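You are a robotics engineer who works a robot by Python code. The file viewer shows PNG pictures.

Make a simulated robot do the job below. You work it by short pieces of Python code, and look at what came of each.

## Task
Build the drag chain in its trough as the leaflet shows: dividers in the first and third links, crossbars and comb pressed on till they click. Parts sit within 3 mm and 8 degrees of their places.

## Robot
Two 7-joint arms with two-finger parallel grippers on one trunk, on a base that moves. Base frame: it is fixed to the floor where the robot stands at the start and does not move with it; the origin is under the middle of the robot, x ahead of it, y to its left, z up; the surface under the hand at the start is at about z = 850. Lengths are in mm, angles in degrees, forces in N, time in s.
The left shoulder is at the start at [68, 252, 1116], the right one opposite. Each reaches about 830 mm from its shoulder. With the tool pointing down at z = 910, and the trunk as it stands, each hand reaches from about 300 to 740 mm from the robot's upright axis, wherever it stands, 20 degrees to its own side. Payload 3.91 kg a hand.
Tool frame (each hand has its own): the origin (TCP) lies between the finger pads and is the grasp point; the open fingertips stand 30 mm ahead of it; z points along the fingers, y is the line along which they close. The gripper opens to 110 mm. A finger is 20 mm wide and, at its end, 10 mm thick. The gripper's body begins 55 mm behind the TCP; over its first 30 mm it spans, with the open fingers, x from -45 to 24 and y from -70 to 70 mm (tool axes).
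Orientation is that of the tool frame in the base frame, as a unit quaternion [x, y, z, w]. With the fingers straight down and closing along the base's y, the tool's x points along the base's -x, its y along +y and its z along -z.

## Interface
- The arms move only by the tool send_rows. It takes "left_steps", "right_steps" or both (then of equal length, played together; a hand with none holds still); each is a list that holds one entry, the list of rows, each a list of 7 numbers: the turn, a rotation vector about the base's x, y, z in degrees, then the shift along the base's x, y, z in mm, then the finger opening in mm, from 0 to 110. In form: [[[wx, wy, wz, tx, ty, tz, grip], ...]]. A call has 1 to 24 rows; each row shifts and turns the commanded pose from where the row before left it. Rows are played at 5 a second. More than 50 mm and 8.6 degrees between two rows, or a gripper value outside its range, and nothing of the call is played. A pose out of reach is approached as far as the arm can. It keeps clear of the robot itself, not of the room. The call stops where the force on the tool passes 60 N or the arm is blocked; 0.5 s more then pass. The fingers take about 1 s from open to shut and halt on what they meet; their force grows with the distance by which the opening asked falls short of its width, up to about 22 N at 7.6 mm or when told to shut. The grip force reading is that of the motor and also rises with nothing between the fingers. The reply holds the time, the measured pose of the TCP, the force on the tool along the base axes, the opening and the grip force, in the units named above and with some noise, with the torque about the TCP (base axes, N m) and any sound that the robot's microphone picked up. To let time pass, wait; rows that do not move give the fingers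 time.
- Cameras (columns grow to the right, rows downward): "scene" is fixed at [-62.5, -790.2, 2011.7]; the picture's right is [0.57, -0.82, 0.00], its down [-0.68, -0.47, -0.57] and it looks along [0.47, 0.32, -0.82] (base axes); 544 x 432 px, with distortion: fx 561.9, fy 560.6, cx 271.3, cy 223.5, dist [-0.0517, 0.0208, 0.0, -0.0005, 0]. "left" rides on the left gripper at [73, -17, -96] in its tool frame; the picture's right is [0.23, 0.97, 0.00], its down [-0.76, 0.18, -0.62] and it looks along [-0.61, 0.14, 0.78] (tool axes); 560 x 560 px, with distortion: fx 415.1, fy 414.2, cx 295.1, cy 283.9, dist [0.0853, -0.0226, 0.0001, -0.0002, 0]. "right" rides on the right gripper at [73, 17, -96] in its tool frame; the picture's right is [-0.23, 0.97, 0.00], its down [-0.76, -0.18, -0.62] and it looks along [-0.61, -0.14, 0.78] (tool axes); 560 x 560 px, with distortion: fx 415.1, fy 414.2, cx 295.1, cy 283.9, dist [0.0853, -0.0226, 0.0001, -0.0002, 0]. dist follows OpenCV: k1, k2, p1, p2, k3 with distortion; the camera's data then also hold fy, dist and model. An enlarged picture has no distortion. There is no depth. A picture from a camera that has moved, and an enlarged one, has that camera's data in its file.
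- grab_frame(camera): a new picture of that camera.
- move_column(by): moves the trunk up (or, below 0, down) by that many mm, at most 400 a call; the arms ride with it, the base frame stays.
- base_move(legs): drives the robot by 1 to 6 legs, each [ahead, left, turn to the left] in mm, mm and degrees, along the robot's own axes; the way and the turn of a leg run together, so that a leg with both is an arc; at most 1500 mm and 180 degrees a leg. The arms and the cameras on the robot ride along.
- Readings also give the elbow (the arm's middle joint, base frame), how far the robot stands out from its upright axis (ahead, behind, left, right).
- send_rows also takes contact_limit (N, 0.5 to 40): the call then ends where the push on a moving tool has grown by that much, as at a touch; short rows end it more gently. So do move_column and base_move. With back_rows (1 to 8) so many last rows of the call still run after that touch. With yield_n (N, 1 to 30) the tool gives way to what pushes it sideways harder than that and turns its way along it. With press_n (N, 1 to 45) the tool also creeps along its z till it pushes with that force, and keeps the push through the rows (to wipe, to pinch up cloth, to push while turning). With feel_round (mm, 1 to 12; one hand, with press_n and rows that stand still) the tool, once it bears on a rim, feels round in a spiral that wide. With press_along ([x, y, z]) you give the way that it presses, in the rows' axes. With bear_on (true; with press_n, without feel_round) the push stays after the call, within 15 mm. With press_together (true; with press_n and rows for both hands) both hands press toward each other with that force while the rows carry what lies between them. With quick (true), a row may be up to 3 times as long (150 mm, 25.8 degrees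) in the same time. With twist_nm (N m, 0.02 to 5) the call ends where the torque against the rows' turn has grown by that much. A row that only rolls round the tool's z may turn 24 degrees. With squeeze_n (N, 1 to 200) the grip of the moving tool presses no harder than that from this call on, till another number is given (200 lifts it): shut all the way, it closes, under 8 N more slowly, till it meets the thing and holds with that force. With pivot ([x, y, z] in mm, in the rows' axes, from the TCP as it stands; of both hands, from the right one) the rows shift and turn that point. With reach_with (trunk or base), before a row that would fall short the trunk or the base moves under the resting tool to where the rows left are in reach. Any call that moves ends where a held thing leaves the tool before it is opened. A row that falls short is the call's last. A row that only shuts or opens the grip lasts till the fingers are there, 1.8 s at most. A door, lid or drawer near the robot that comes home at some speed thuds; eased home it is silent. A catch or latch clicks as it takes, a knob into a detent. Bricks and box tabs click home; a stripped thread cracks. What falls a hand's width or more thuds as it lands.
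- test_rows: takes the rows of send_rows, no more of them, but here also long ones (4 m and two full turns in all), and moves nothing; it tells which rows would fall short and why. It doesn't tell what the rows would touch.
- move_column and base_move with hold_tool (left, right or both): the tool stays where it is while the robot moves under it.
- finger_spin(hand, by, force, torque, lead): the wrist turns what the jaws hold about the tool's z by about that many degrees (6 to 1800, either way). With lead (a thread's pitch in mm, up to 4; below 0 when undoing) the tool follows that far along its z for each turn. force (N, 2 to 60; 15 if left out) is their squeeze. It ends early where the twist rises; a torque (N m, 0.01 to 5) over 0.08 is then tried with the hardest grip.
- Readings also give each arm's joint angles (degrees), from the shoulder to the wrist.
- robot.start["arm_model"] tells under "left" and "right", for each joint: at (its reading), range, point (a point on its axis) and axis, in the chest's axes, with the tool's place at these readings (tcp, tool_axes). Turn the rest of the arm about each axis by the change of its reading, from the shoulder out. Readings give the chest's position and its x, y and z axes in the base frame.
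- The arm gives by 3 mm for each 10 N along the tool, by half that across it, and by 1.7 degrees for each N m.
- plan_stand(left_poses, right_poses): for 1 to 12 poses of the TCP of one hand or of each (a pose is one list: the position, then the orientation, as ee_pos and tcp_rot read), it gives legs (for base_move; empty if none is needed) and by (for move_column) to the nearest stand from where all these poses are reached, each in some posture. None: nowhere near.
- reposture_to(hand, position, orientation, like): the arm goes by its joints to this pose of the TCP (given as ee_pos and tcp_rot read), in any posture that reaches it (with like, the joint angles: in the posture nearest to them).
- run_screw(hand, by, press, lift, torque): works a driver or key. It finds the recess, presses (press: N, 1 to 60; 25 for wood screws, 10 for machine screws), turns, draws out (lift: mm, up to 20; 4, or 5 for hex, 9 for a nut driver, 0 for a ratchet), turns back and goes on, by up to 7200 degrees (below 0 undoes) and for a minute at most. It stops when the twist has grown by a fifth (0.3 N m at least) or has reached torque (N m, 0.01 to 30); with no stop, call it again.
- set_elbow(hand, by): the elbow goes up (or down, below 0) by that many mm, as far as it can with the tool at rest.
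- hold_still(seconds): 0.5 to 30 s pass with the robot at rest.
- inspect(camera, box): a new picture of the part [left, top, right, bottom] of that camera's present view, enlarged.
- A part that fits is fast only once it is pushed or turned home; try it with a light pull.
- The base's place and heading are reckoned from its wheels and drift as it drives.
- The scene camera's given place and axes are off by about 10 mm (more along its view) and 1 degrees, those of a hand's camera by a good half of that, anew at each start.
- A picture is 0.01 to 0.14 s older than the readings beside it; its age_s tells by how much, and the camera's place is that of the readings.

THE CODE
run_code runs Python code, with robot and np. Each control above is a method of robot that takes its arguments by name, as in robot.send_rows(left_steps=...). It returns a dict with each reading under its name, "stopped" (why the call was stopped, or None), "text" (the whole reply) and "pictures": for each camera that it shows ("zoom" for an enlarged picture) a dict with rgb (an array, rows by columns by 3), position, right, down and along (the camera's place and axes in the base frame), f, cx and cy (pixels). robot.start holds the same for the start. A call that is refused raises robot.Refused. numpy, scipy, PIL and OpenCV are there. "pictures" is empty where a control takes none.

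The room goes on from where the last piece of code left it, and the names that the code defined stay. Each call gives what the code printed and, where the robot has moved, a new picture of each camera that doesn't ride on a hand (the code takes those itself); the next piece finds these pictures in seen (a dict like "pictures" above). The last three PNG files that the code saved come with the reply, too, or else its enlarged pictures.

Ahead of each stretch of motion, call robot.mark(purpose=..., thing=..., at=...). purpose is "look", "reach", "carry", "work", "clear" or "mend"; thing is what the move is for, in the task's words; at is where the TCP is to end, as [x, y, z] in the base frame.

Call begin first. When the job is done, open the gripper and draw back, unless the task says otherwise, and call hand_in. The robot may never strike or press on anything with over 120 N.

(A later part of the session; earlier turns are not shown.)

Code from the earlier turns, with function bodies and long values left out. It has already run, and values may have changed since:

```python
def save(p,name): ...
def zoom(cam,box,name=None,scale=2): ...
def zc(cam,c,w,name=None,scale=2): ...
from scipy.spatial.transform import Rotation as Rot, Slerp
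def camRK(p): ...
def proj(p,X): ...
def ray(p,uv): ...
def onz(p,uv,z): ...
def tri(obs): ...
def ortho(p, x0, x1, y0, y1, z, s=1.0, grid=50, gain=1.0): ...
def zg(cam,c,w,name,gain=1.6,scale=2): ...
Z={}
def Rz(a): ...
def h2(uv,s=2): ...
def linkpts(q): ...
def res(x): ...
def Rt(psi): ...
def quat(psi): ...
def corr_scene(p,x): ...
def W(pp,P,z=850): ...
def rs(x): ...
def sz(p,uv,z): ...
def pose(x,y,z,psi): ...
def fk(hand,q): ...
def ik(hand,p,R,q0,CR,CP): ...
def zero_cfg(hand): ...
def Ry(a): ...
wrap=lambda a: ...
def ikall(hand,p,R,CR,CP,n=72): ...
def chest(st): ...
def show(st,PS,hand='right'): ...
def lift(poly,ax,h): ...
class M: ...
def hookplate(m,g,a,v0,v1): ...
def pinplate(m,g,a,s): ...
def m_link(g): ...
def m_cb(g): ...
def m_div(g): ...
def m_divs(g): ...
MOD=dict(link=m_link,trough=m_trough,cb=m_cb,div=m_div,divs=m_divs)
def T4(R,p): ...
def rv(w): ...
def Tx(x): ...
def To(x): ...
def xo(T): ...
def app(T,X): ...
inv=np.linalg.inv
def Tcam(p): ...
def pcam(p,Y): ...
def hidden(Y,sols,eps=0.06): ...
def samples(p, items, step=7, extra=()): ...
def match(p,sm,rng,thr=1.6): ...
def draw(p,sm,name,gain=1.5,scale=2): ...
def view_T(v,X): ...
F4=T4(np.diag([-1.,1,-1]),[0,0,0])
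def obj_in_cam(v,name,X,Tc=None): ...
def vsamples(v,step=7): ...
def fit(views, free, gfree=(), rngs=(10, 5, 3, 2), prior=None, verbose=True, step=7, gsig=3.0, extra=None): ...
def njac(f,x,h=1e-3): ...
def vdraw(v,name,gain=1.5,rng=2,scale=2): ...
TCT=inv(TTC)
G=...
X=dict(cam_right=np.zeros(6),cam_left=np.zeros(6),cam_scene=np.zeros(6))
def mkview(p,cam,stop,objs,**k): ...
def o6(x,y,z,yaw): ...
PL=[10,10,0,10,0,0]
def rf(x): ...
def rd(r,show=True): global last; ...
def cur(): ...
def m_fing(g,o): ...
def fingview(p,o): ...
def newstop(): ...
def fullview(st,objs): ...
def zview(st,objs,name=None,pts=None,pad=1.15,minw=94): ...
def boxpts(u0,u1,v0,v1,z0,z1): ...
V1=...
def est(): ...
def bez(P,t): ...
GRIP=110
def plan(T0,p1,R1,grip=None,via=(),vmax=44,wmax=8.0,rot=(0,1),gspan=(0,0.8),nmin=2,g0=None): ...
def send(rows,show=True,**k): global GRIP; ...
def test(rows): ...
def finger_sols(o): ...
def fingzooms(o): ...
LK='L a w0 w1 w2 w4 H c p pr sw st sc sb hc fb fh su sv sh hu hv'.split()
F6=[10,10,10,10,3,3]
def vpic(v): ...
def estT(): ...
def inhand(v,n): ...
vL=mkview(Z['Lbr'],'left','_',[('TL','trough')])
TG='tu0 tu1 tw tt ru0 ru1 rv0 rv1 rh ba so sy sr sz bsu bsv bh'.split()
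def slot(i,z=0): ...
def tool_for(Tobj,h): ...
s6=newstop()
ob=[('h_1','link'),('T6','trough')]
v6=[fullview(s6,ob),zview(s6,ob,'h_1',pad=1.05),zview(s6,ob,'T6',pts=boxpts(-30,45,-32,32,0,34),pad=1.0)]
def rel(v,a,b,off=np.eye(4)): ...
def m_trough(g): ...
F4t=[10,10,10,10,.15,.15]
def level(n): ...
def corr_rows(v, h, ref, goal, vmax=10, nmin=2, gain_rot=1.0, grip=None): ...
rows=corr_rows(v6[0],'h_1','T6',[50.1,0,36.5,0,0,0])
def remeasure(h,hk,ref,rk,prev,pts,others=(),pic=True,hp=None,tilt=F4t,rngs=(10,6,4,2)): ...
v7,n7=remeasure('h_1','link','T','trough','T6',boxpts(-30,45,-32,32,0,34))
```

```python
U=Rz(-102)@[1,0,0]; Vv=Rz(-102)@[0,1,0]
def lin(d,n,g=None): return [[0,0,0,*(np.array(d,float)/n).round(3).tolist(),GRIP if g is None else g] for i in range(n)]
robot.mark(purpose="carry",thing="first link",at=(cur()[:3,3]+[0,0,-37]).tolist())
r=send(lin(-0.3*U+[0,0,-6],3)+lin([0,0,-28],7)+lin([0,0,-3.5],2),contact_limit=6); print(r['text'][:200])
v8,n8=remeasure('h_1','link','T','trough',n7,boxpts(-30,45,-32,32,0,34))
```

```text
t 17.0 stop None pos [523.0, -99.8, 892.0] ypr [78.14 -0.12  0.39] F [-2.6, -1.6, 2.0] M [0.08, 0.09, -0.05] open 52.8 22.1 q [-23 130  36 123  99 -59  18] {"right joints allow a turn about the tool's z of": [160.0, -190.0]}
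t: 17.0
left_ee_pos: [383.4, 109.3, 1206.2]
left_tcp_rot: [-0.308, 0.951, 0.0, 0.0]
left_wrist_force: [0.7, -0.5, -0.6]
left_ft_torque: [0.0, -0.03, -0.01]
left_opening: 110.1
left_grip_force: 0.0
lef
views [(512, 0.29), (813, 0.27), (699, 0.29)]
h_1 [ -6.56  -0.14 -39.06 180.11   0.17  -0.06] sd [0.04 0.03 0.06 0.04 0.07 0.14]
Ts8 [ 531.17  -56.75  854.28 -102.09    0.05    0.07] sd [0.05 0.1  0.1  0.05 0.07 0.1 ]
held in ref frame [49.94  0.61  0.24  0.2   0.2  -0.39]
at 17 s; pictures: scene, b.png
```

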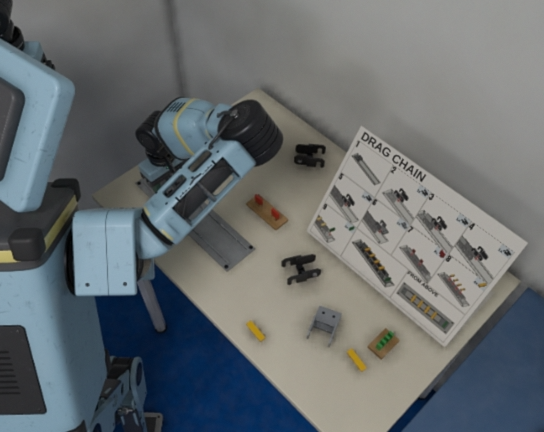

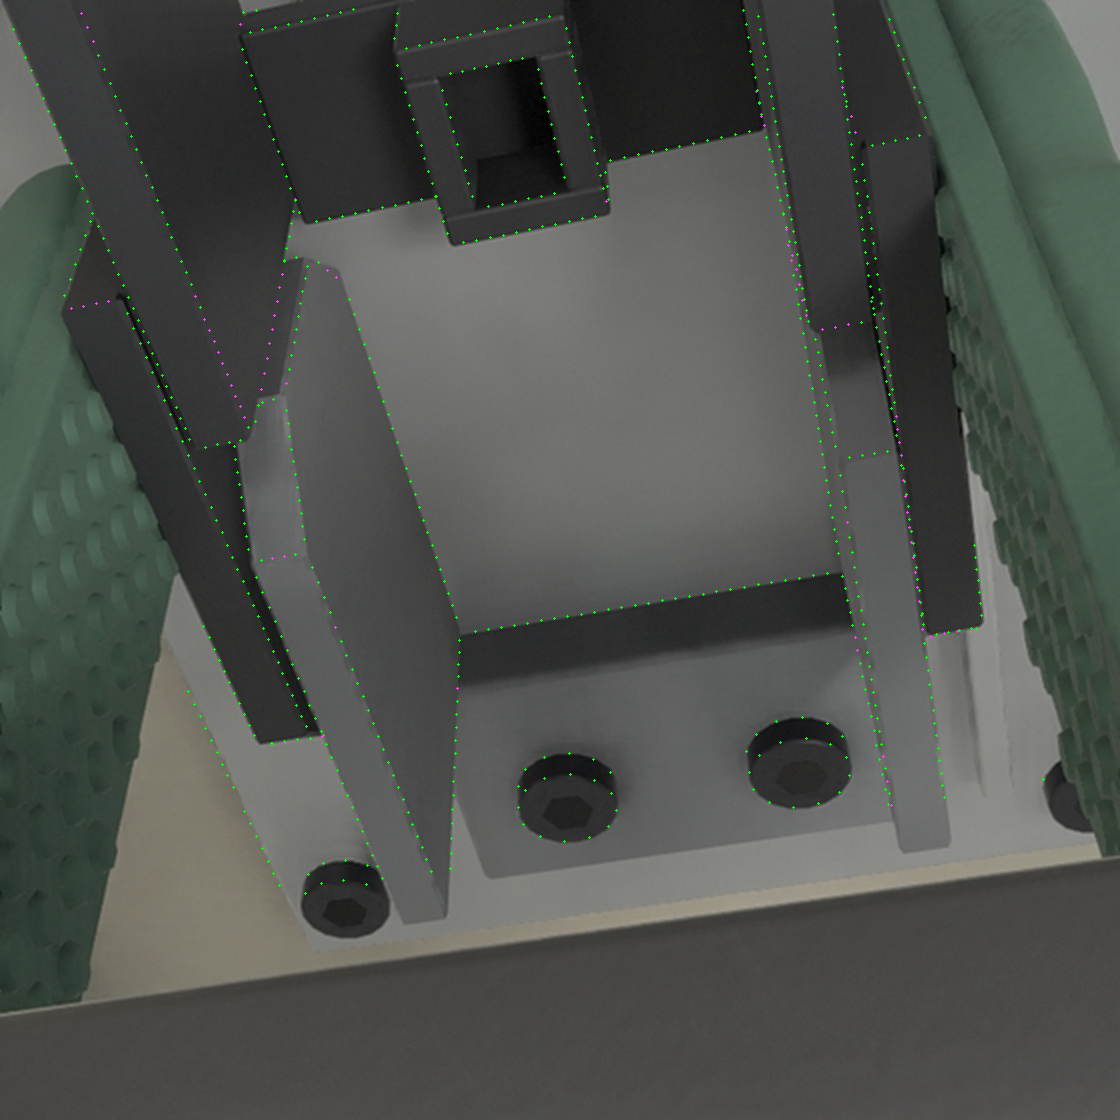

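```python
robot.mark(purpose="work",thing="first link",at=(cur()[:3,3]+[0,0,-1]).tolist())
r=send(lin(-0.9*Vv,1)+lin([0,0,-2.5],2)+lin([0,0,0],2))
v9,n9=remeasure('h_1','link','T','trough',n8,boxpts(-30,45,-32,32,0,34),pic=False)
```

```text
t 18.1 stop None pos [522.9, -99.9, 891.8] ypr [78.14 -0.09  0.07] F [-1.1, -2.3, 8.3] M [0.13, 0.12, -0.06] open 52.8 21.8 q [-23 130  36 124  99 -59  18] {'left_mean force': [0.45, 0.01, -0.15], 'right_mean force': [-0.51, -2.67, 7.71], "right joints allow a turn about the tool's z of": [160.0, -190.0]}
views [(513, 0.29), (810, 0.25), (690, 0.3)]
h_1 [ -6.55  -0.15 -39.05 180.11   0.17  -0.04] sd [0.05 0.03 0.06 0.04 0.07 0.14]
Ts9 [ 532.23  -56.97  854.38 -102.19    0.13    0.02] sd [0.05 0.11 0.11 0.06 0.07 0.1 ]
held in ref frame [49.86  0.6   0.05  0.21  0.19 -0.12]
at 18 s; pictures: scene, 129_zoom.png, 130_zoom.png
```

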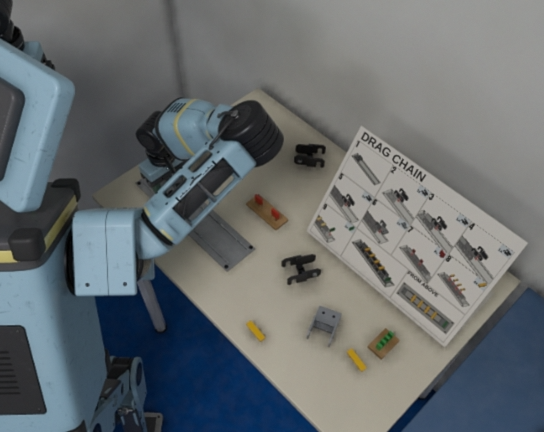

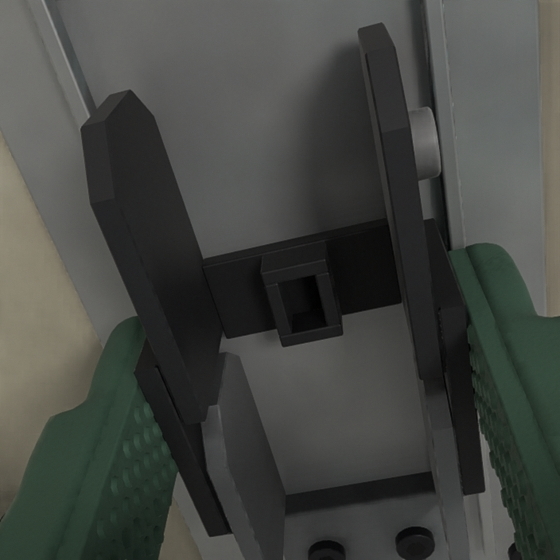

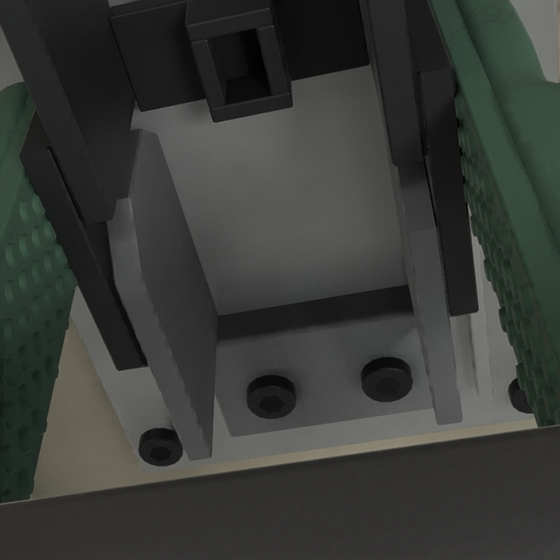

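```python
X['T']=np.r_[np.mean([X[k][:4] for k in (n7,n8,n9)],0),0,0]; print(X['T'])
REL={'L1':rel(v9[0],'h_1',n9)}
def put(n): X[n]=xo(To(X['T'])@To(REL[n]))
put('L1')
def path(T0,rows):
    a=np.array(rows); print(np.c_[T0[:3,3]+np.cumsum(a[:,3:6],0),xo(T0@F4)[3]+np.cumsum(a[:,2]),a[:,6]].round(0).astype(int).tolist())
up=lambda z:np.array([0,0,z],float)
robot.mark(purpose="clear",thing="first link",at=(cur()[:3,3]+up(2)).tolist())
send([[0,0,0,0,0,2.5,52],[0,0,0,0,0,0,70]])
gp=app(To(X['C']),[-4,0,40]); gp[2]=890; psi=X['C'][3]-180
T0=estT(); rows=plan(T0,gp+up(40),Rt(psi),76,via=[T0[:3,3]+up(70),T0[:3,3]+up(90),gp+up(90)],rot=(0.1,0.95)); path(T0,rows)
r=test(rows+[[0,0,0,0,0,-40,76]])
if 'every row' in r['text']:
    robot.mark(purpose="reach",thing="second link",at=gp.tolist())
    send(rows); print('goal',gp+up(40),psi,'est',xo(est()@F4))
```

```text
[ 531.81  -56.94  854.13 -102.14    0.      0.  ]
t 18.8 stop None pos [524.2, -99.1, 891.1] ypr [78.07 -0.44  0.36] F [0.8, -0.5, -1.1] M [0.0, 0.02, -0.02] open 69.6 0.1 q [-23 130  36 124  99 -59  18] {"right joints allow a turn about the tool's z of": [160.0, -190.0]}
[[524, -99, 908, 78, 70], [532, -105, 937, 77, 71], [546, -115, 949, 69, 71], [562, -127, 957, 61, 72], [578, -140, 961, 54, 72], [595, -153, 965, 46, 72], [612, -165, 967, 38, 73], [628, -178, 968, 30, 73], [645, -191, 969, 22, 73], [662, -204, 969, 15, 74], [679, -217, 969, 7, 74], [696, -229, 968, -1, 74], [713, -242, 968, -9, 75], [730, -255, 966, -17, 75], [747, -268, 964, -25, 75], [763, -280, 962, -32, 76], [780, -293, 959, -40, 76], [797, -306, 955, -48, 76], [813, -318, 950, -56, 76], [827, -329, 942, -61, 76], [835, -335, 930, -61, 76]]
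22 every row is in reach
t 23.5 stop None pos [833.6, -335.1, 928.7] ypr [-61.08   0.44   0.39] F [1.0, -1.0, -0.3] M [-0.03, 0.02, -0.01] open 75.5 0.1 q [-36 125  29  45 130 -75  74] {"right joints allow a turn about the tool's z of": [100.0, -250.0]}
goal [ 835.28 -334.82  930.  ] -60.92209669222892 est [ 833.79 -334.95  931.03  -61.07    0.46    0.27]
at 23 s; pictures: scene
```

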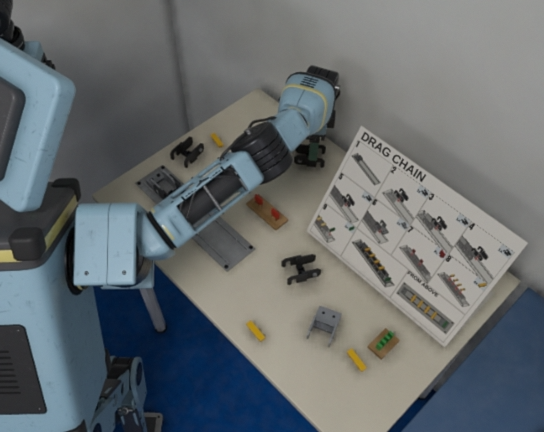

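```python
def measure(n,kind,free=F4t,rngs=(15,8,4,2),others=()):
    st=newstop(); ob=[(n,kind)]+list(others); vs=[fullview(st,ob)]
    fit(vs,{n:[10,10,1,10,0,0]},rngs=(15,8,4),verbose=False,step=4)
    vs.append(zview(st,ob)); fit(vs,{n:free},rngs=rngs[1:],prior={n:level(n)})
    print('in hand frame',inhand(vs[0],n)); vdraw(vs[0],'a.png',1.3); return vs
vC=measure('C','link')
```

```text
views [(276, 0.27), (577, 0.21)]
C [ 828.83 -329.42  851.22  117.73    0.01    0.04] sd [0.05 0.07 0.13 0.05 0.09 0.13]
in hand frame [ -6.87  -2.3  -79.82 178.8    0.46   0.32]
at 23 s; pictures: a.png
```

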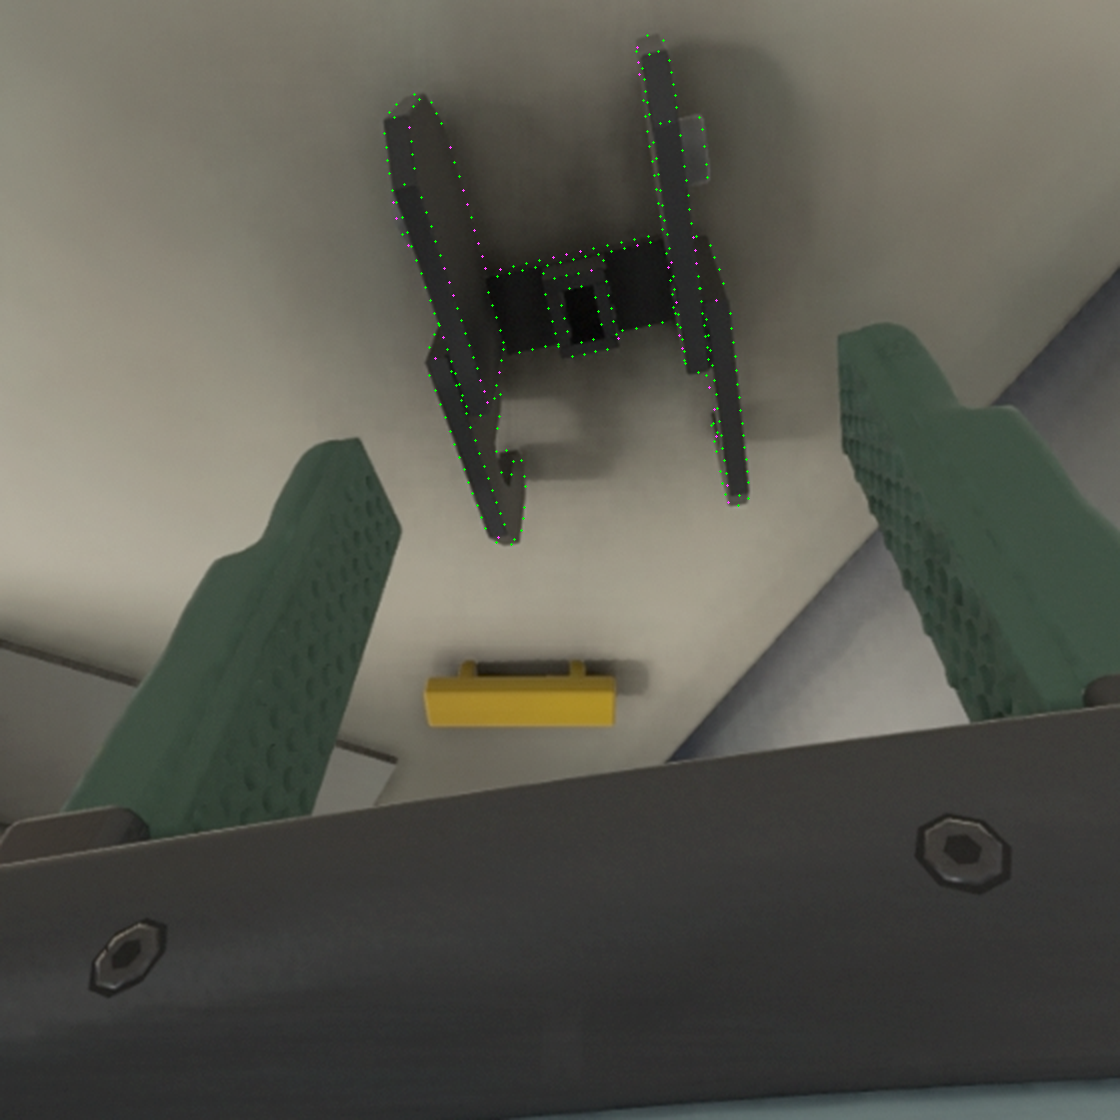

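```python
vp=vpic(vC[0]); st=vC[0]['stop']
c4=onz(vp,h2([(425,692),(615,692),(614,726),(427,726)]),862); print(c4,c4.mean(0))
print('leaflet base',onz(vp,h2([(0,640),(135,682),(397,760),(378,803)]),850))
print('table back edge',onz(vp,h2([(668,760),(1118,268)]),850))
d=c4[1]+c4[2]-c4[0]-c4[3]; X['cb4']=o6(*c4.mean(0)[:2],856,np.degrees(np.arctan2(d[1],d[0]))-90)
vcb4=zview(st,[('cb4','cb')])
X['cb2']=o6(334.2,-496.5,856,-17); vcb2=mkview(Z['Rcb'],'right','_',[('cb2','cb')],base='base0')
c2=onz(vpic(vcb2),h2([(168,460),(868,507),(893,679),(214,631)]),862); X['cb2'][:2]=c2.mean(0)[:2]
VCB=[vcb4,vcb2,V1[5]]
fit(VCB,{k:PL for k in ('cb1','cb2','cb4')},rngs=(20,10,6))
CG='cw cl ct lu lv0 lv1 lh'.split()
fit(VCB,{k:[10,10,.5,10,0,0] for k in ('cb1','cb2','cb4')},CG,rngs=(8,6,4,3))
vdraw(vcb4,'a.png',1.2);vdraw(vcb2,'b.png',1.2);vdraw(V1[5],'c.png',1.2);
```

```text
[[ 815.51 -444.82  862.  ]
 [ 866.14 -430.73  862.  ]
 [ 869.9  -444.28  862.  ]
 [ 818.25 -458.61  862.  ]] [ 842.45 -444.61  862.  ]
leaflet base [[ 702.06 -467.15  850.  ]
 [ 735.31 -475.27  850.  ]
 [ 811.97 -491.33  850.  ]
 [ 808.97 -515.11  850.  ]]
table back edge [[ 895.39 -468.2   850.  ]
 [ 931.   -297.45  850.  ]]
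views [(242, 0.53), (196, 1.12), (127, 0.66)]
cb1 [737.22 -85.87 856.   -24.44   0.     0.  ] sd [0.1  0.14 0.32]
cb2 [ 337.67 -499.22  856.    -17.13    0.      0.  ] sd [0.04 0.07 0.14]
cb4 [ 843.04 -444.66  856.    -74.07    0.      0.  ] sd [0.05 0.03 0.12]
views [(234, 0.22), (184, 0.22), (123, 0.4)]
cb1 [736.91 -86.32 855.89 -24.44   0.     0.  ] sd [0.5  0.27 0.49 0.33]
cb2 [ 337.69 -498.77  855.98  -17.15    0.      0.  ] sd [0.13 0.33 0.49 0.11]
cb4 [ 842.66 -444.15  856.32  -74.03    0.      0.  ] sd [0.09 0.46 0.45 0.12]
{'cw': (6.72, 0.04), 'cl': (26.48, 0.08), 'ct': (6.46, 0.1), 'lu': (4.38, 0.35), 'lv0': (13.6, 0.12), 'lv1': (17.93, 0.11), 'lh': (6.03, 0.83)}
at 23 s; pictures: a.png, b.png, c.png
```

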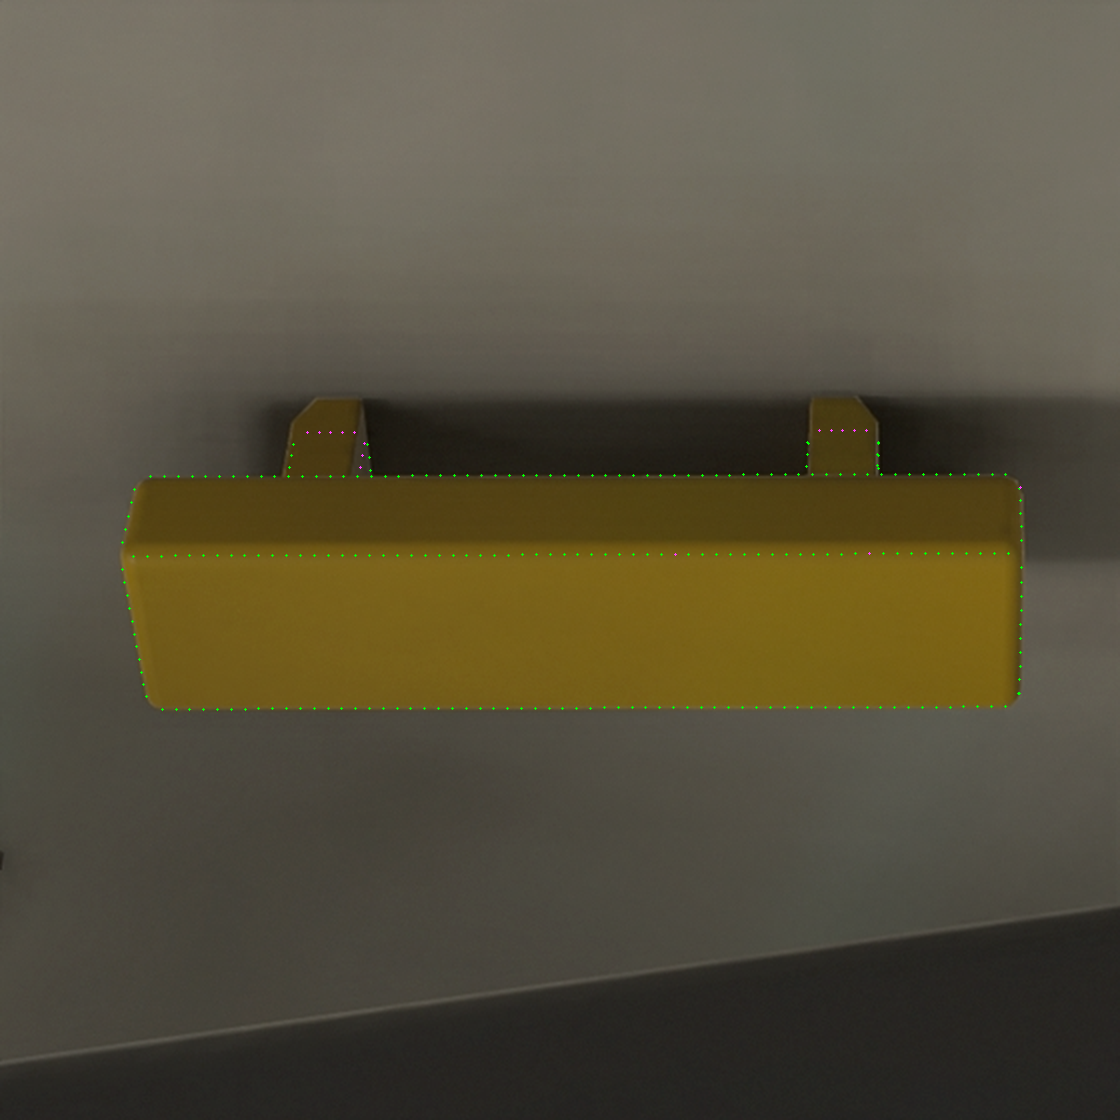

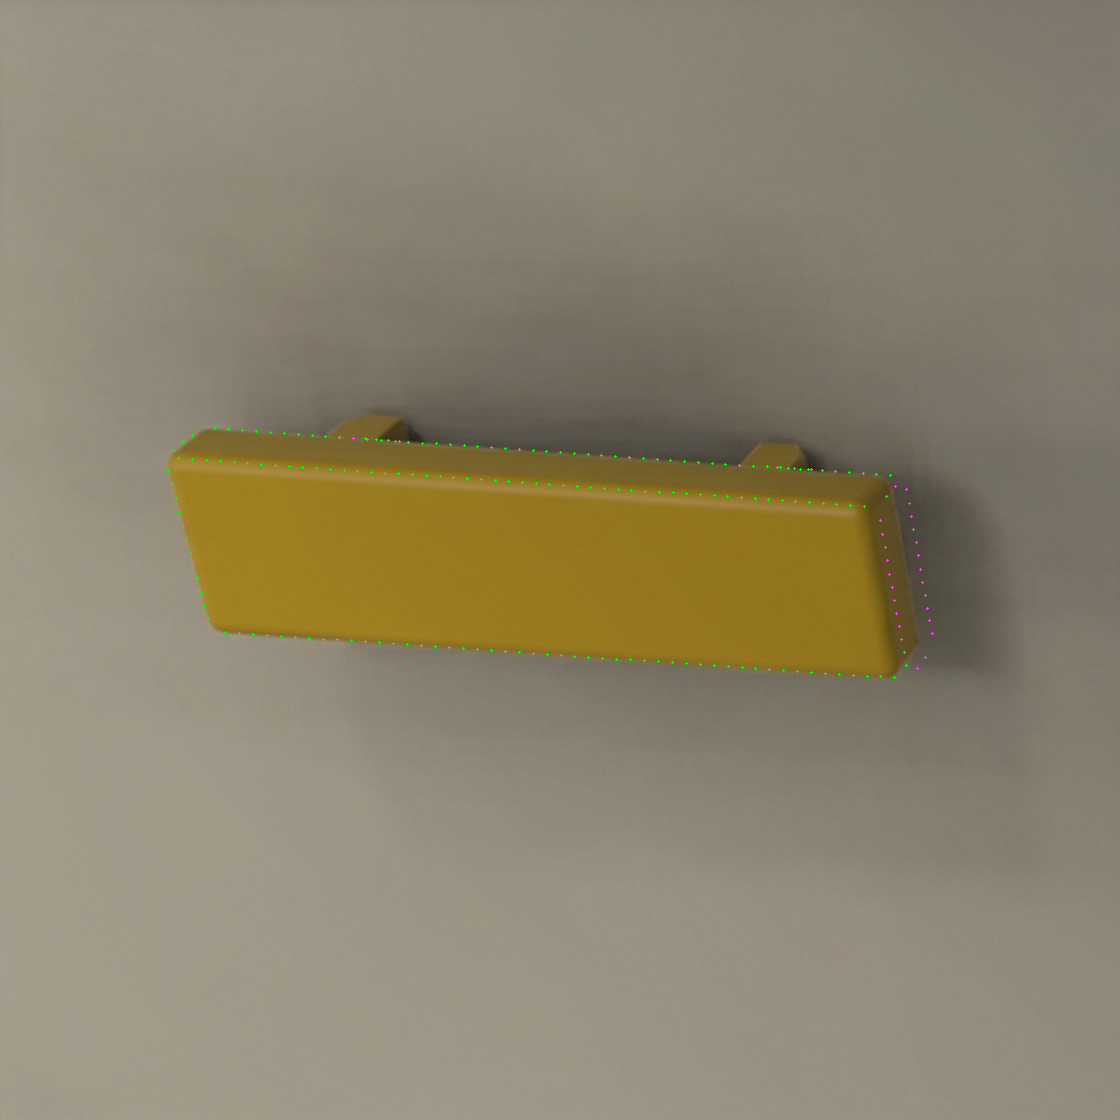

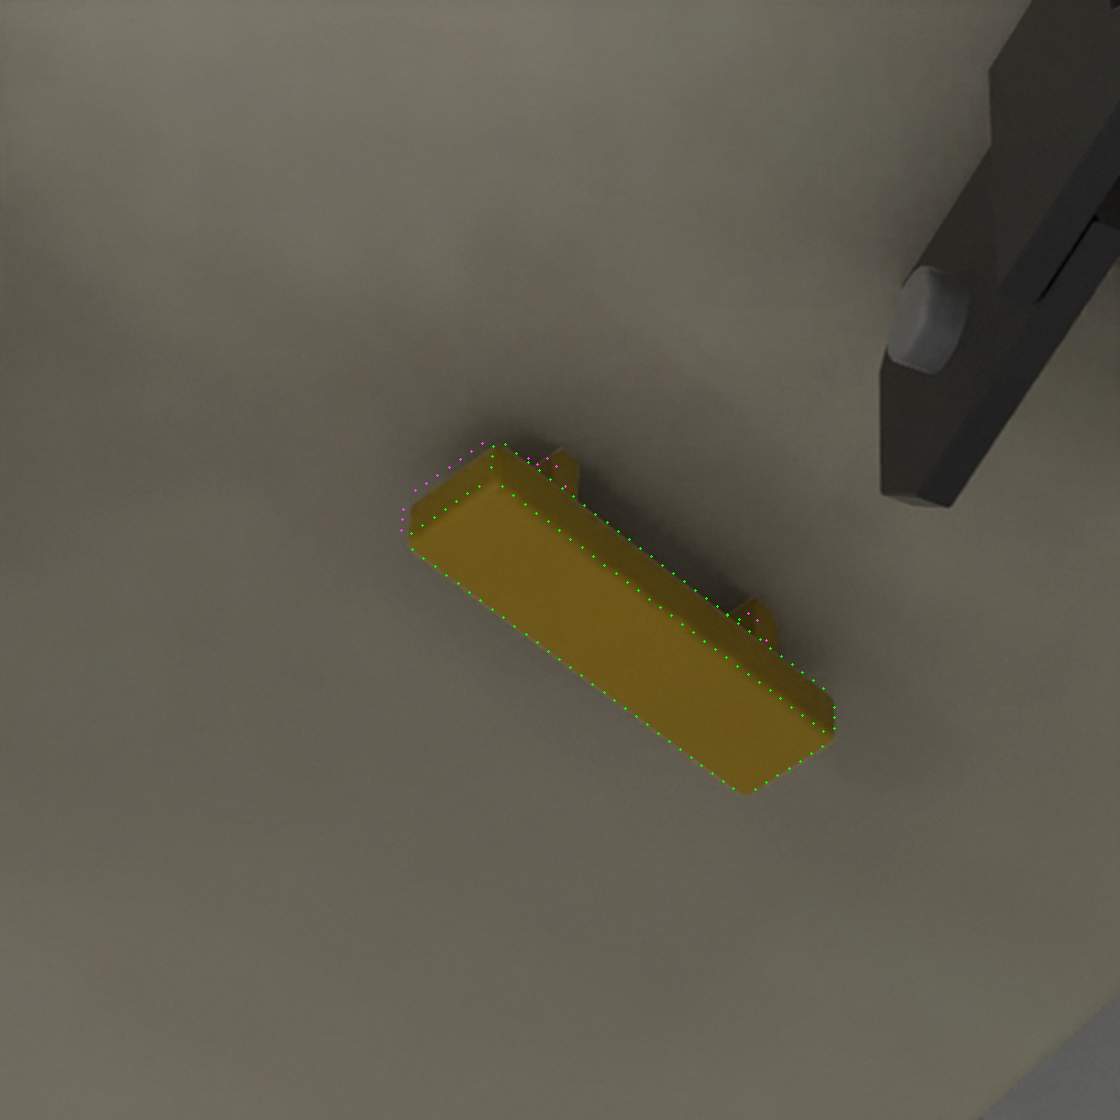

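```python
def grasp(v,n,off,dpsi,gopen,gshut,thing,vmax=16,**k):
    gp=app(To(np.r_[X[n][:4],0,0]),off); psi=X[n][3]+dpsi
    rows=plan(v['Tn']@TCT,gp,Rt(psi),gopen,vmax=vmax,gspan=(0.3,1))
    robot.mark(purpose="reach",thing=thing,at=gp.tolist())
    return send(rows+[[0,0,0,0,0,0,gshut]],**k)
def held(h,kind,x0,free=F6,pad=1.05):
    st=newstop(); X[h]=np.array(x0,float); vs=[fullview(st,[(h,kind)])]
    fit(vs,{h:[3,3,3,2,0,0]},rngs=(12,6,3),verbose=False,step=4)
    vs.append(zview(st,[(h,kind)],pad=pad)); fit(vs,{h:free},rngs=(8,4,2)); vdraw(vs[1],'a.png',1.3); return vs
grasp(vC[0],'C',[-5,0,40],-180,64,40,"second link")
vh2=held('h_2','link',[-5,0,-40,180,0,0])
```

```text
t 25.1 stop None pos [830.1, -332.4, 890.2] ypr [-62.26  -0.14  -0.22] F [0.2, 0.6, 0.7] M [-0.01, -0.02, -0.04] open 52.6 22.2 q [-40 125  29  46 131 -71  75] {"right joints allow a turn about the tool's z of": [100.0, -250.0]}
views [(309, 0.27), (576, 0.31)]
h_2 [ -4.84  -0.01 -40.83 179.81  -0.11  -0.12] sd [0.06 0.04 0.09 0.04 0.09 0.16]
at 25 s; pictures: scene, a.png
```

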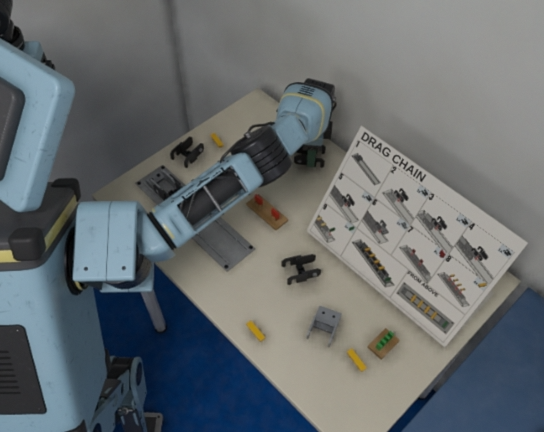

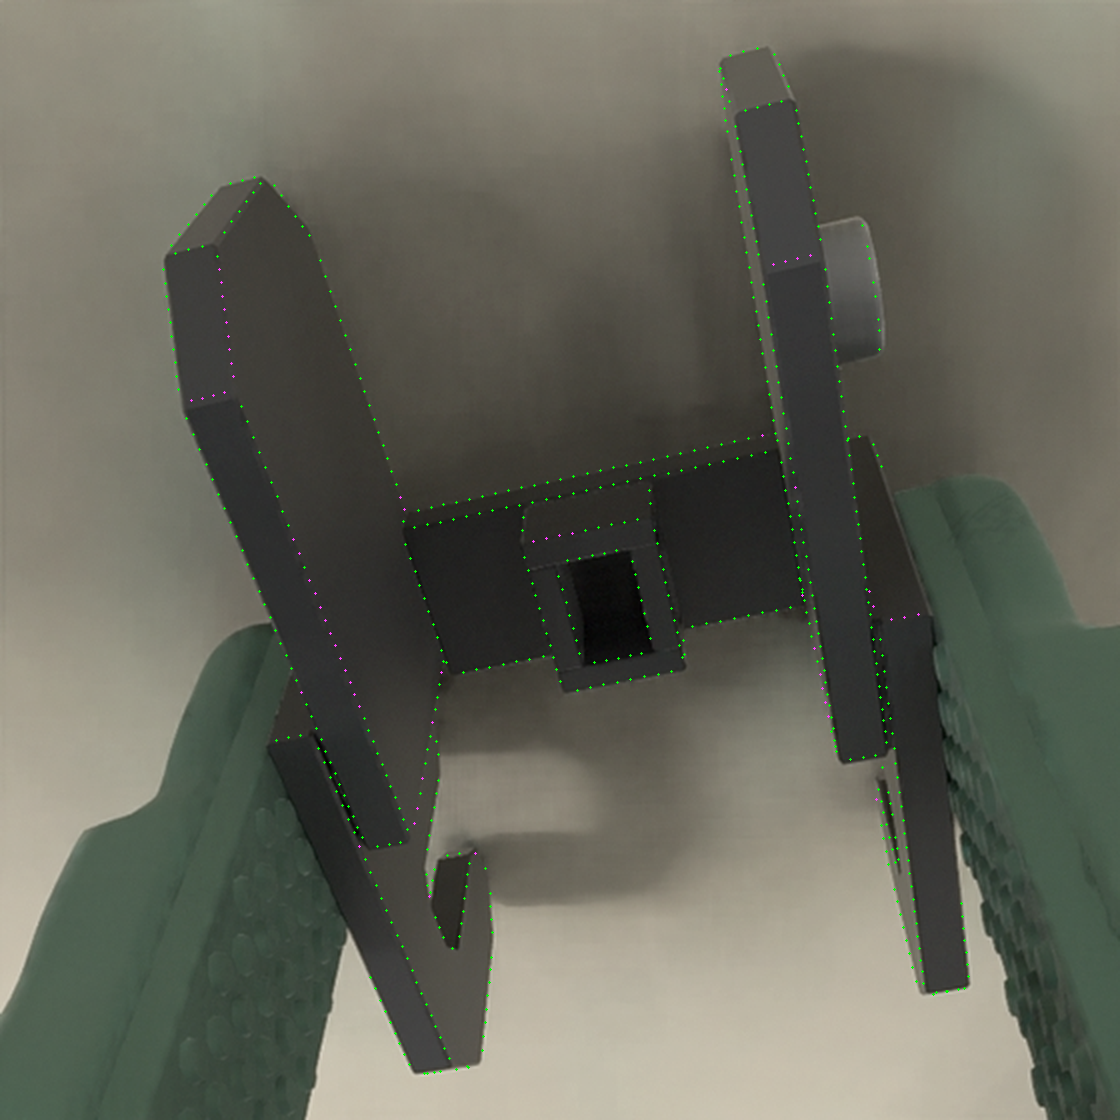

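```python
def carry(h,Tobj,Tend,thing,lift=110,drop=60,rot=(0.08,0.93),w=None,via=None):
    Tg=tool_for(Tobj,h); Te=tool_for(Tend,h); T0=estT()
    rows=plan(T0,Tg[:3,3],Tg[:3,:3] if w is None else w,via=via or [T0[:3,3]+up(lift),Tg[:3,3]+up(drop)],rot=rot)
    r=test(rows+lin(Te[:3,3]-Tg[:3,3],1))
    if 'every row' not in r['text']: raise Exception('reach')
    robot.mark(purpose="carry",thing=thing,at=Te[:3,3].tolist())
    send(rows); print('goal',xo(Tg@F4),'est',xo(est()@F4))
carry('h_2',slot(2,44),slot(2),"second link")
```

```text
22 every row is in reach
t 29.8 stop None pos [511.0, -151.3, 938.0] ypr [77.98 -0.11  0.23] F [-0.5, 0.7, -0.5] M [0.01, -0.02, -0.05] open 52.6 22.6 q [ -9 119  31 131 101 -68  13] {"right joints allow a turn about the tool's z of": [170.0, -180.0]}
goal [ 511.68 -150.04  938.97   78.05   -0.12   -0.12] est [ 512.48 -152.35  938.73   77.92   -0.13    0.08]
at 30 s; pictures: scene
```

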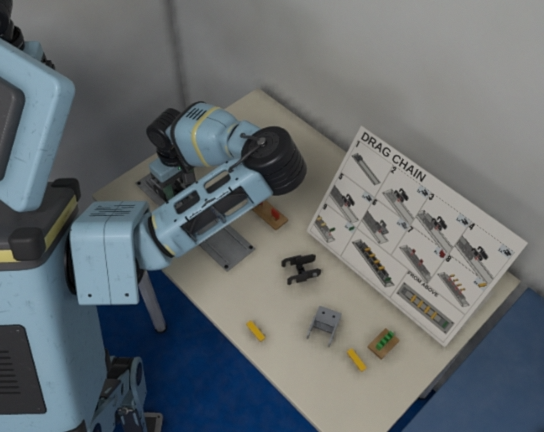

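```python
def chain_model(parts):
    # trough plus placed parts as one rigid model
    def f(g):
        m=m_trough(g); segs=[m.seg]
        for n,k in parts:
            a=MOD[k](g); T=To(REL[n]); segs.append(app(T,a.seg)); m.sol+=[app(T,V) for V in a.sol]
        m.seg=np.concatenate(segs); return m
    return f
KIND={'L1':'link'}
def remeasure2(h,hk,ref,pts,hp=None,hfree=F6,pic=True,refsig=[.7,.7,.05,.4,.03,.03]):
    # everything placed but 'ref' rides rigidly with the trough; ref is fitted on its own
    st=newstop(); nT='T'+st; n=ref+st; X[nT]=X['T'].copy()
    MOD['all'+st]=chain_model(list(KIND.items())); MOD['rest'+st]=chain_model([a for a in KIND.items() if a[0]!=ref])
    v=fullview(st,[(h,hk),(nT,'all'+st)])
    fit([v],{nT:[3,3,1,.1,0,0]},rngs=(8,5,3),verbose=False,step=4)
    X[n]=xo(To(X[nT])@To(REL[ref])); ob=[(h,hk),(n,KIND[ref]),(nT,'rest'+st)]
    vs=[fullview(st,ob),zview(st,ob,h,pts=hp,pad=1.05),zview(st,ob,n,pts=pts,pad=1.0)]
    va=[dict(a,objs=v['objs']) for a in vs]
    fit(va,{h:hfree,nT:[3,3,1.5,.3,.15,.15]},rngs=(6,4,2),prior={nT:X['T'].copy()})
    X[n]=xo(To(X[nT])@To(REL[ref]))
    fit(vs,{n:refsig},rngs=(5,3,2),verbose=False)
    print('ref in trough',rel(vs[0],n,nT),'was',REL[ref]); print('held in ref',rel(vs[0],h,n),'in trough',rel(vs[0],h,nT))
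    if pic: vdraw(vs[0],'a.png',1.4); vdraw(vs[2],'b.png',1.6)
    return vs,n,nT
vs,n,nT=remeasure2('h_2','link','L1',boxpts(-30,45,-32,32,0,34))
```

```text
views [(572, 0.3), (1049, 0.23), (1260, 0.29)]
h_2 [ -4.89  -0.01 -40.75 179.83  -0.08  -0.36] sd [0.04 0.02 0.06 0.03 0.05 0.13]
Ts12 [ 532.04  -57.77  853.87 -102.09    0.04    0.  ] sd [0.05 0.08 0.11 0.04 0.06 0.07]
ref in trough [49.85  0.59  0.05  0.15  0.18 -0.12] was [49.86  0.6   0.05  0.21  0.19 -0.12]
held in ref [51.77  0.22 43.97 -0.31 -0.18 -0.33] in trough [101.53   0.82  44.13  -0.16   0.    -0.45]
at 30 s; pictures: a.png, b.png
```

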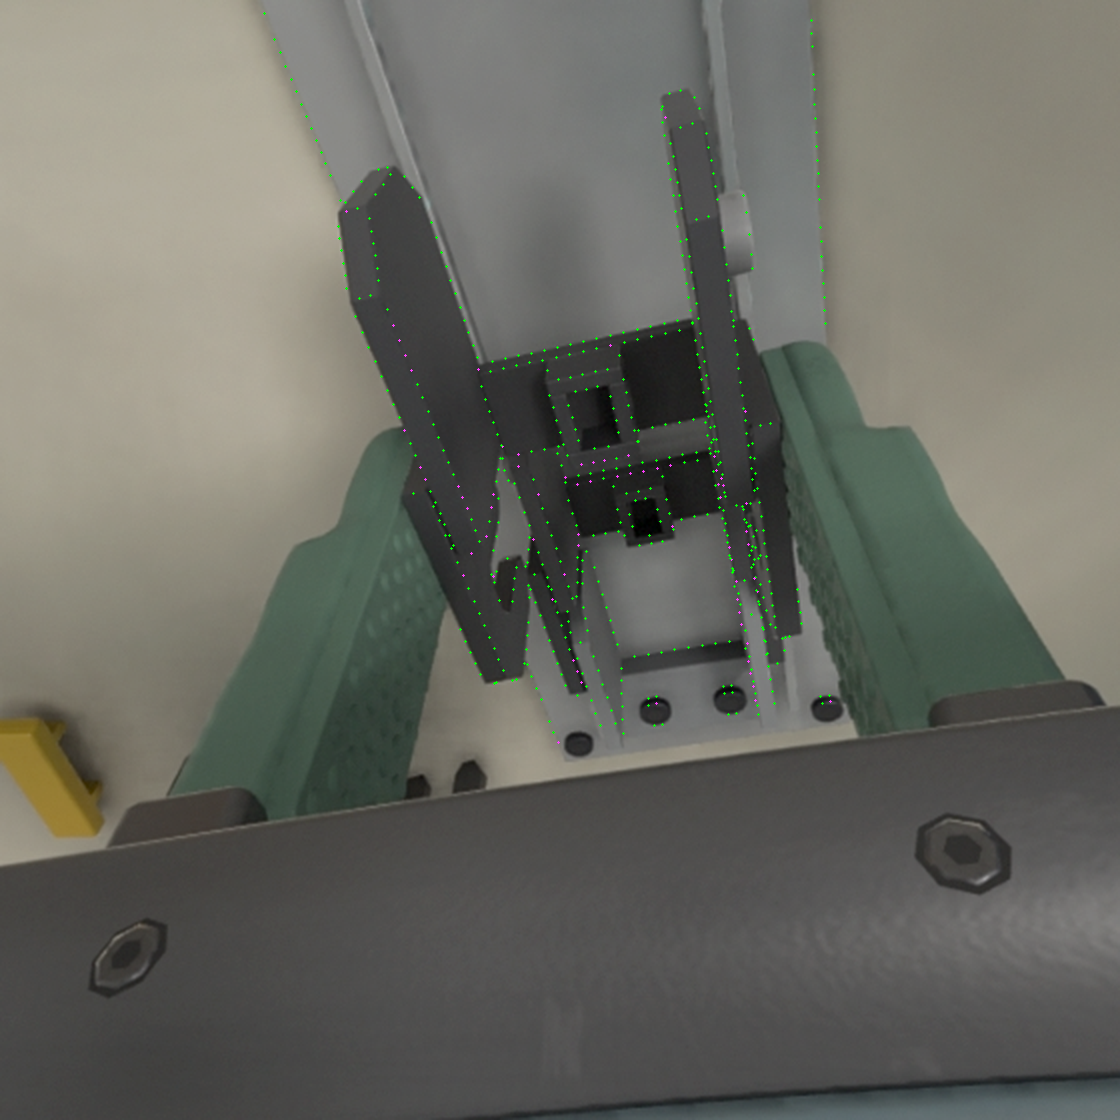

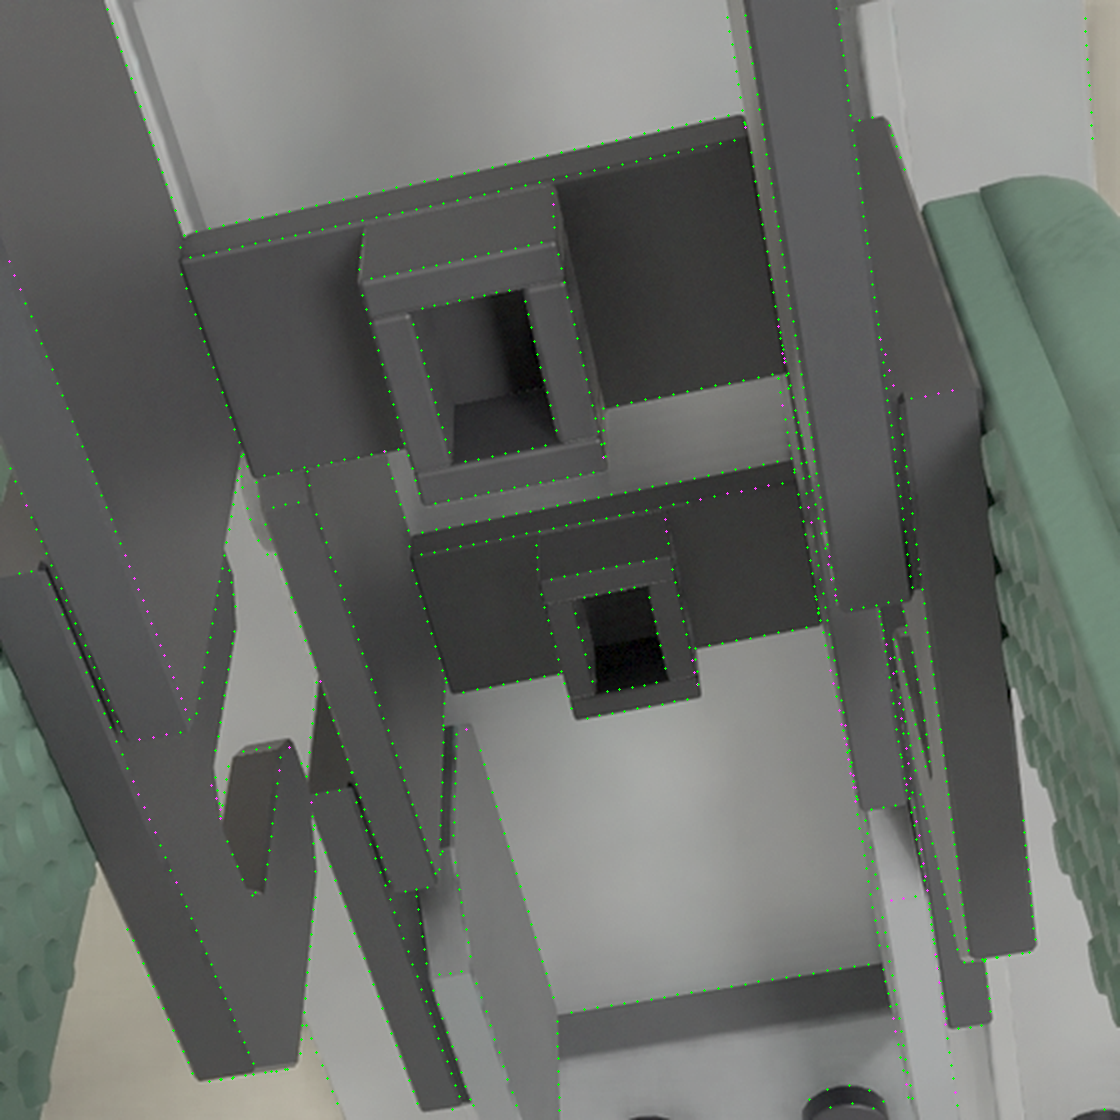

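```python
def corr_rows(v,h,ref,goal,vmax=10,nmin=2,gt=0.6,grip=None):
    Tt=v['Tn']@TCT; Th=Tt@F4@To(X[h]); Tg=To(X[ref])@To(np.array(goal,float))
    w=np.degrees(Rot.from_matrix(Tg[:3,:3]@Th[:3,:3].T).as_rotvec())*[gt,gt,1]
    p=Tg[:3,3]+rv(w)@(Tt[:3,3]-Th[:3,3]); print('shift',p-Tt[:3,3],'turn',w)
    return plan(Tt,p,w,grip,vmax=vmax,nmin=nmin)
send(corr_rows(vs[0],'h_2',n,[50.1,-0.1,36,-0.1,0,0]))
vs,n,nT=remeasure2('h_2','link','L1',boxpts(-30,45,-32,32,0,34),pic=False); vdraw(vs[2],'b.png',1.6,scale=1);
```

```text
shift [-0.07  1.56 -7.96] turn [ 0.17 -0.14  0.21]
t 30.4 stop None pos [512.6, -149.2, 929.7] ypr [78.55 -0.4  -0.12] F [0.2, 0.9, -0.7] M [-0.01, -0.01, 0.0] open 52.6 22.4 q [-10 119  31 131 100 -67  14] {"right joints allow a turn about the tool's z of": [170.0, -180.0]}
views [(562, 0.3), (999, 0.24), (1229, 0.27)]
h_2 [ -4.88  -0.01 -40.75 179.83  -0.08  -0.36] sd [0.04 0.02 0.06 0.03 0.05 0.13]
Ts13 [ 531.91  -57.47  853.96 -102.06    0.05    0.02] sd [0.05 0.08 0.11 0.04 0.06 0.07]
ref in trough [49.85  0.59  0.05  0.13  0.18 -0.12] was [49.86  0.6   0.05  0.21  0.19 -0.12]
held in ref [49.47  0.84 36.01  0.2   0.08 -0.06] in trough [99.25  1.43 36.17  0.33  0.26 -0.19]
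at 30 s; pictures: scene, b.png
```

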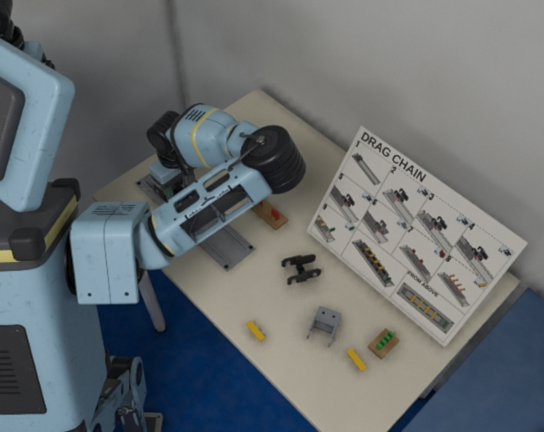

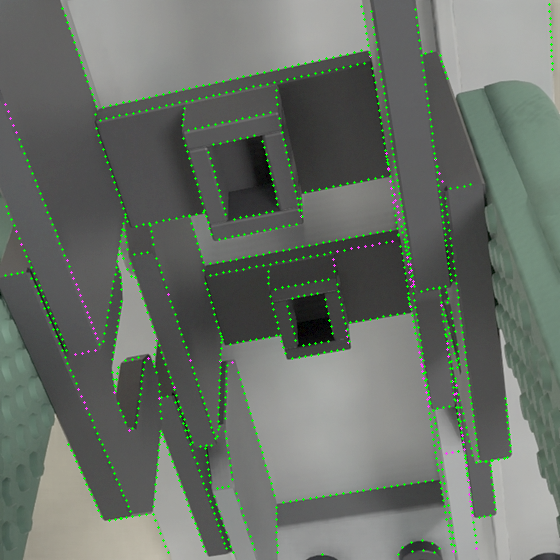

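```python
send(lin(-1.0*Vv+0.5*U+up(-1),1))
vs,n,nT=remeasure2('h_2','link','L1',boxpts(-30,45,-32,32,0,34),pic=False); vdraw(vs[2],'b.png',1.6,scale=1);
```

```text
t 31.1 stop None pos [511.7, -149.0, 928.9] ypr [78.55 -0.38 -0.28] F [-0.3, -0.3, -1.3] M [0.03, -0.02, 0.0] open 52.6 21.9 q [-10 119  31 131  99 -67  14] {"right joints allow a turn about the tool's z of": [170.0, -180.0]}
views [(564, 0.31), (1026, 0.25), (1243, 0.27)]
h_2 [ -4.87  -0.01 -40.76 179.83  -0.08  -0.36] sd [0.04 0.02 0.06 0.03 0.05 0.13]
Ts14 [ 532.29  -56.92  853.55 -102.01    0.04   -0.04] sd [0.05 0.09 0.11 0.04 0.06 0.07]
ref in trough [49.85  0.59  0.05  0.17  0.18 -0.12] was [49.86  0.6   0.05  0.21  0.19 -0.12]
held in ref [49.71 -0.2  34.85  0.16  0.13  0.01] in trough [99.48  0.43 35.    0.32  0.31 -0.11]
at 31 s; pictures: scene, b.png
```

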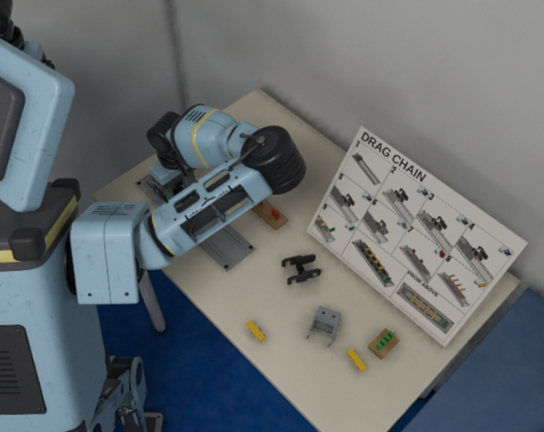

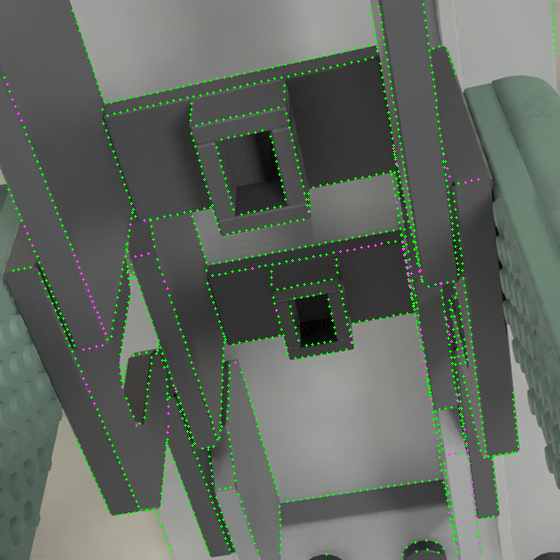

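```python
r=send(lin(0.3*U+up(-4),2)+lin(-0.7*Vv+0.2*U+up(-28),7)+lin(up(-4.5),2),contact_limit=6)
vs,n,nT=remeasure2('h_2','link','L1',boxpts(-30,45,-32,32,0,34),pic=False); vdraw(vs[0],'b.png',1.6);
```

```text
t 33.5 stop None pos [510.2, -150.9, 893.9] ypr [78.55 -0.38 -0.28] F [0.0, -1.8, 2.4] M [0.05, 0.05, 0.04] open 52.6 22.6 q [-15 120  29 131  94 -62  16] {"right joints allow a turn about the tool's z of": [160.0, -190.0]}
views [(482, 0.31), (853, 0.24), (838, 0.31)]
h_2 [ -4.86  -0.04 -40.78 179.8   -0.06  -0.34] sd [0.04 0.03 0.06 0.04 0.07 0.13]
Ts15 [ 531.53  -57.19  853.09 -102.4    -0.05    0.08] sd [0.08 0.09 0.14 0.06 0.07 0.11]
ref in trough [49.86  0.59  0.05  0.22  0.18 -0.12] was [49.86  0.6   0.05  0.21  0.19 -0.12]
held in ref [50.18 -0.07 -0.14  0.43  0.17  0.07] in trough [100.04   0.72   0.02   0.65   0.35  -0.05]
at 34 s; pictures: scene, b.png
```

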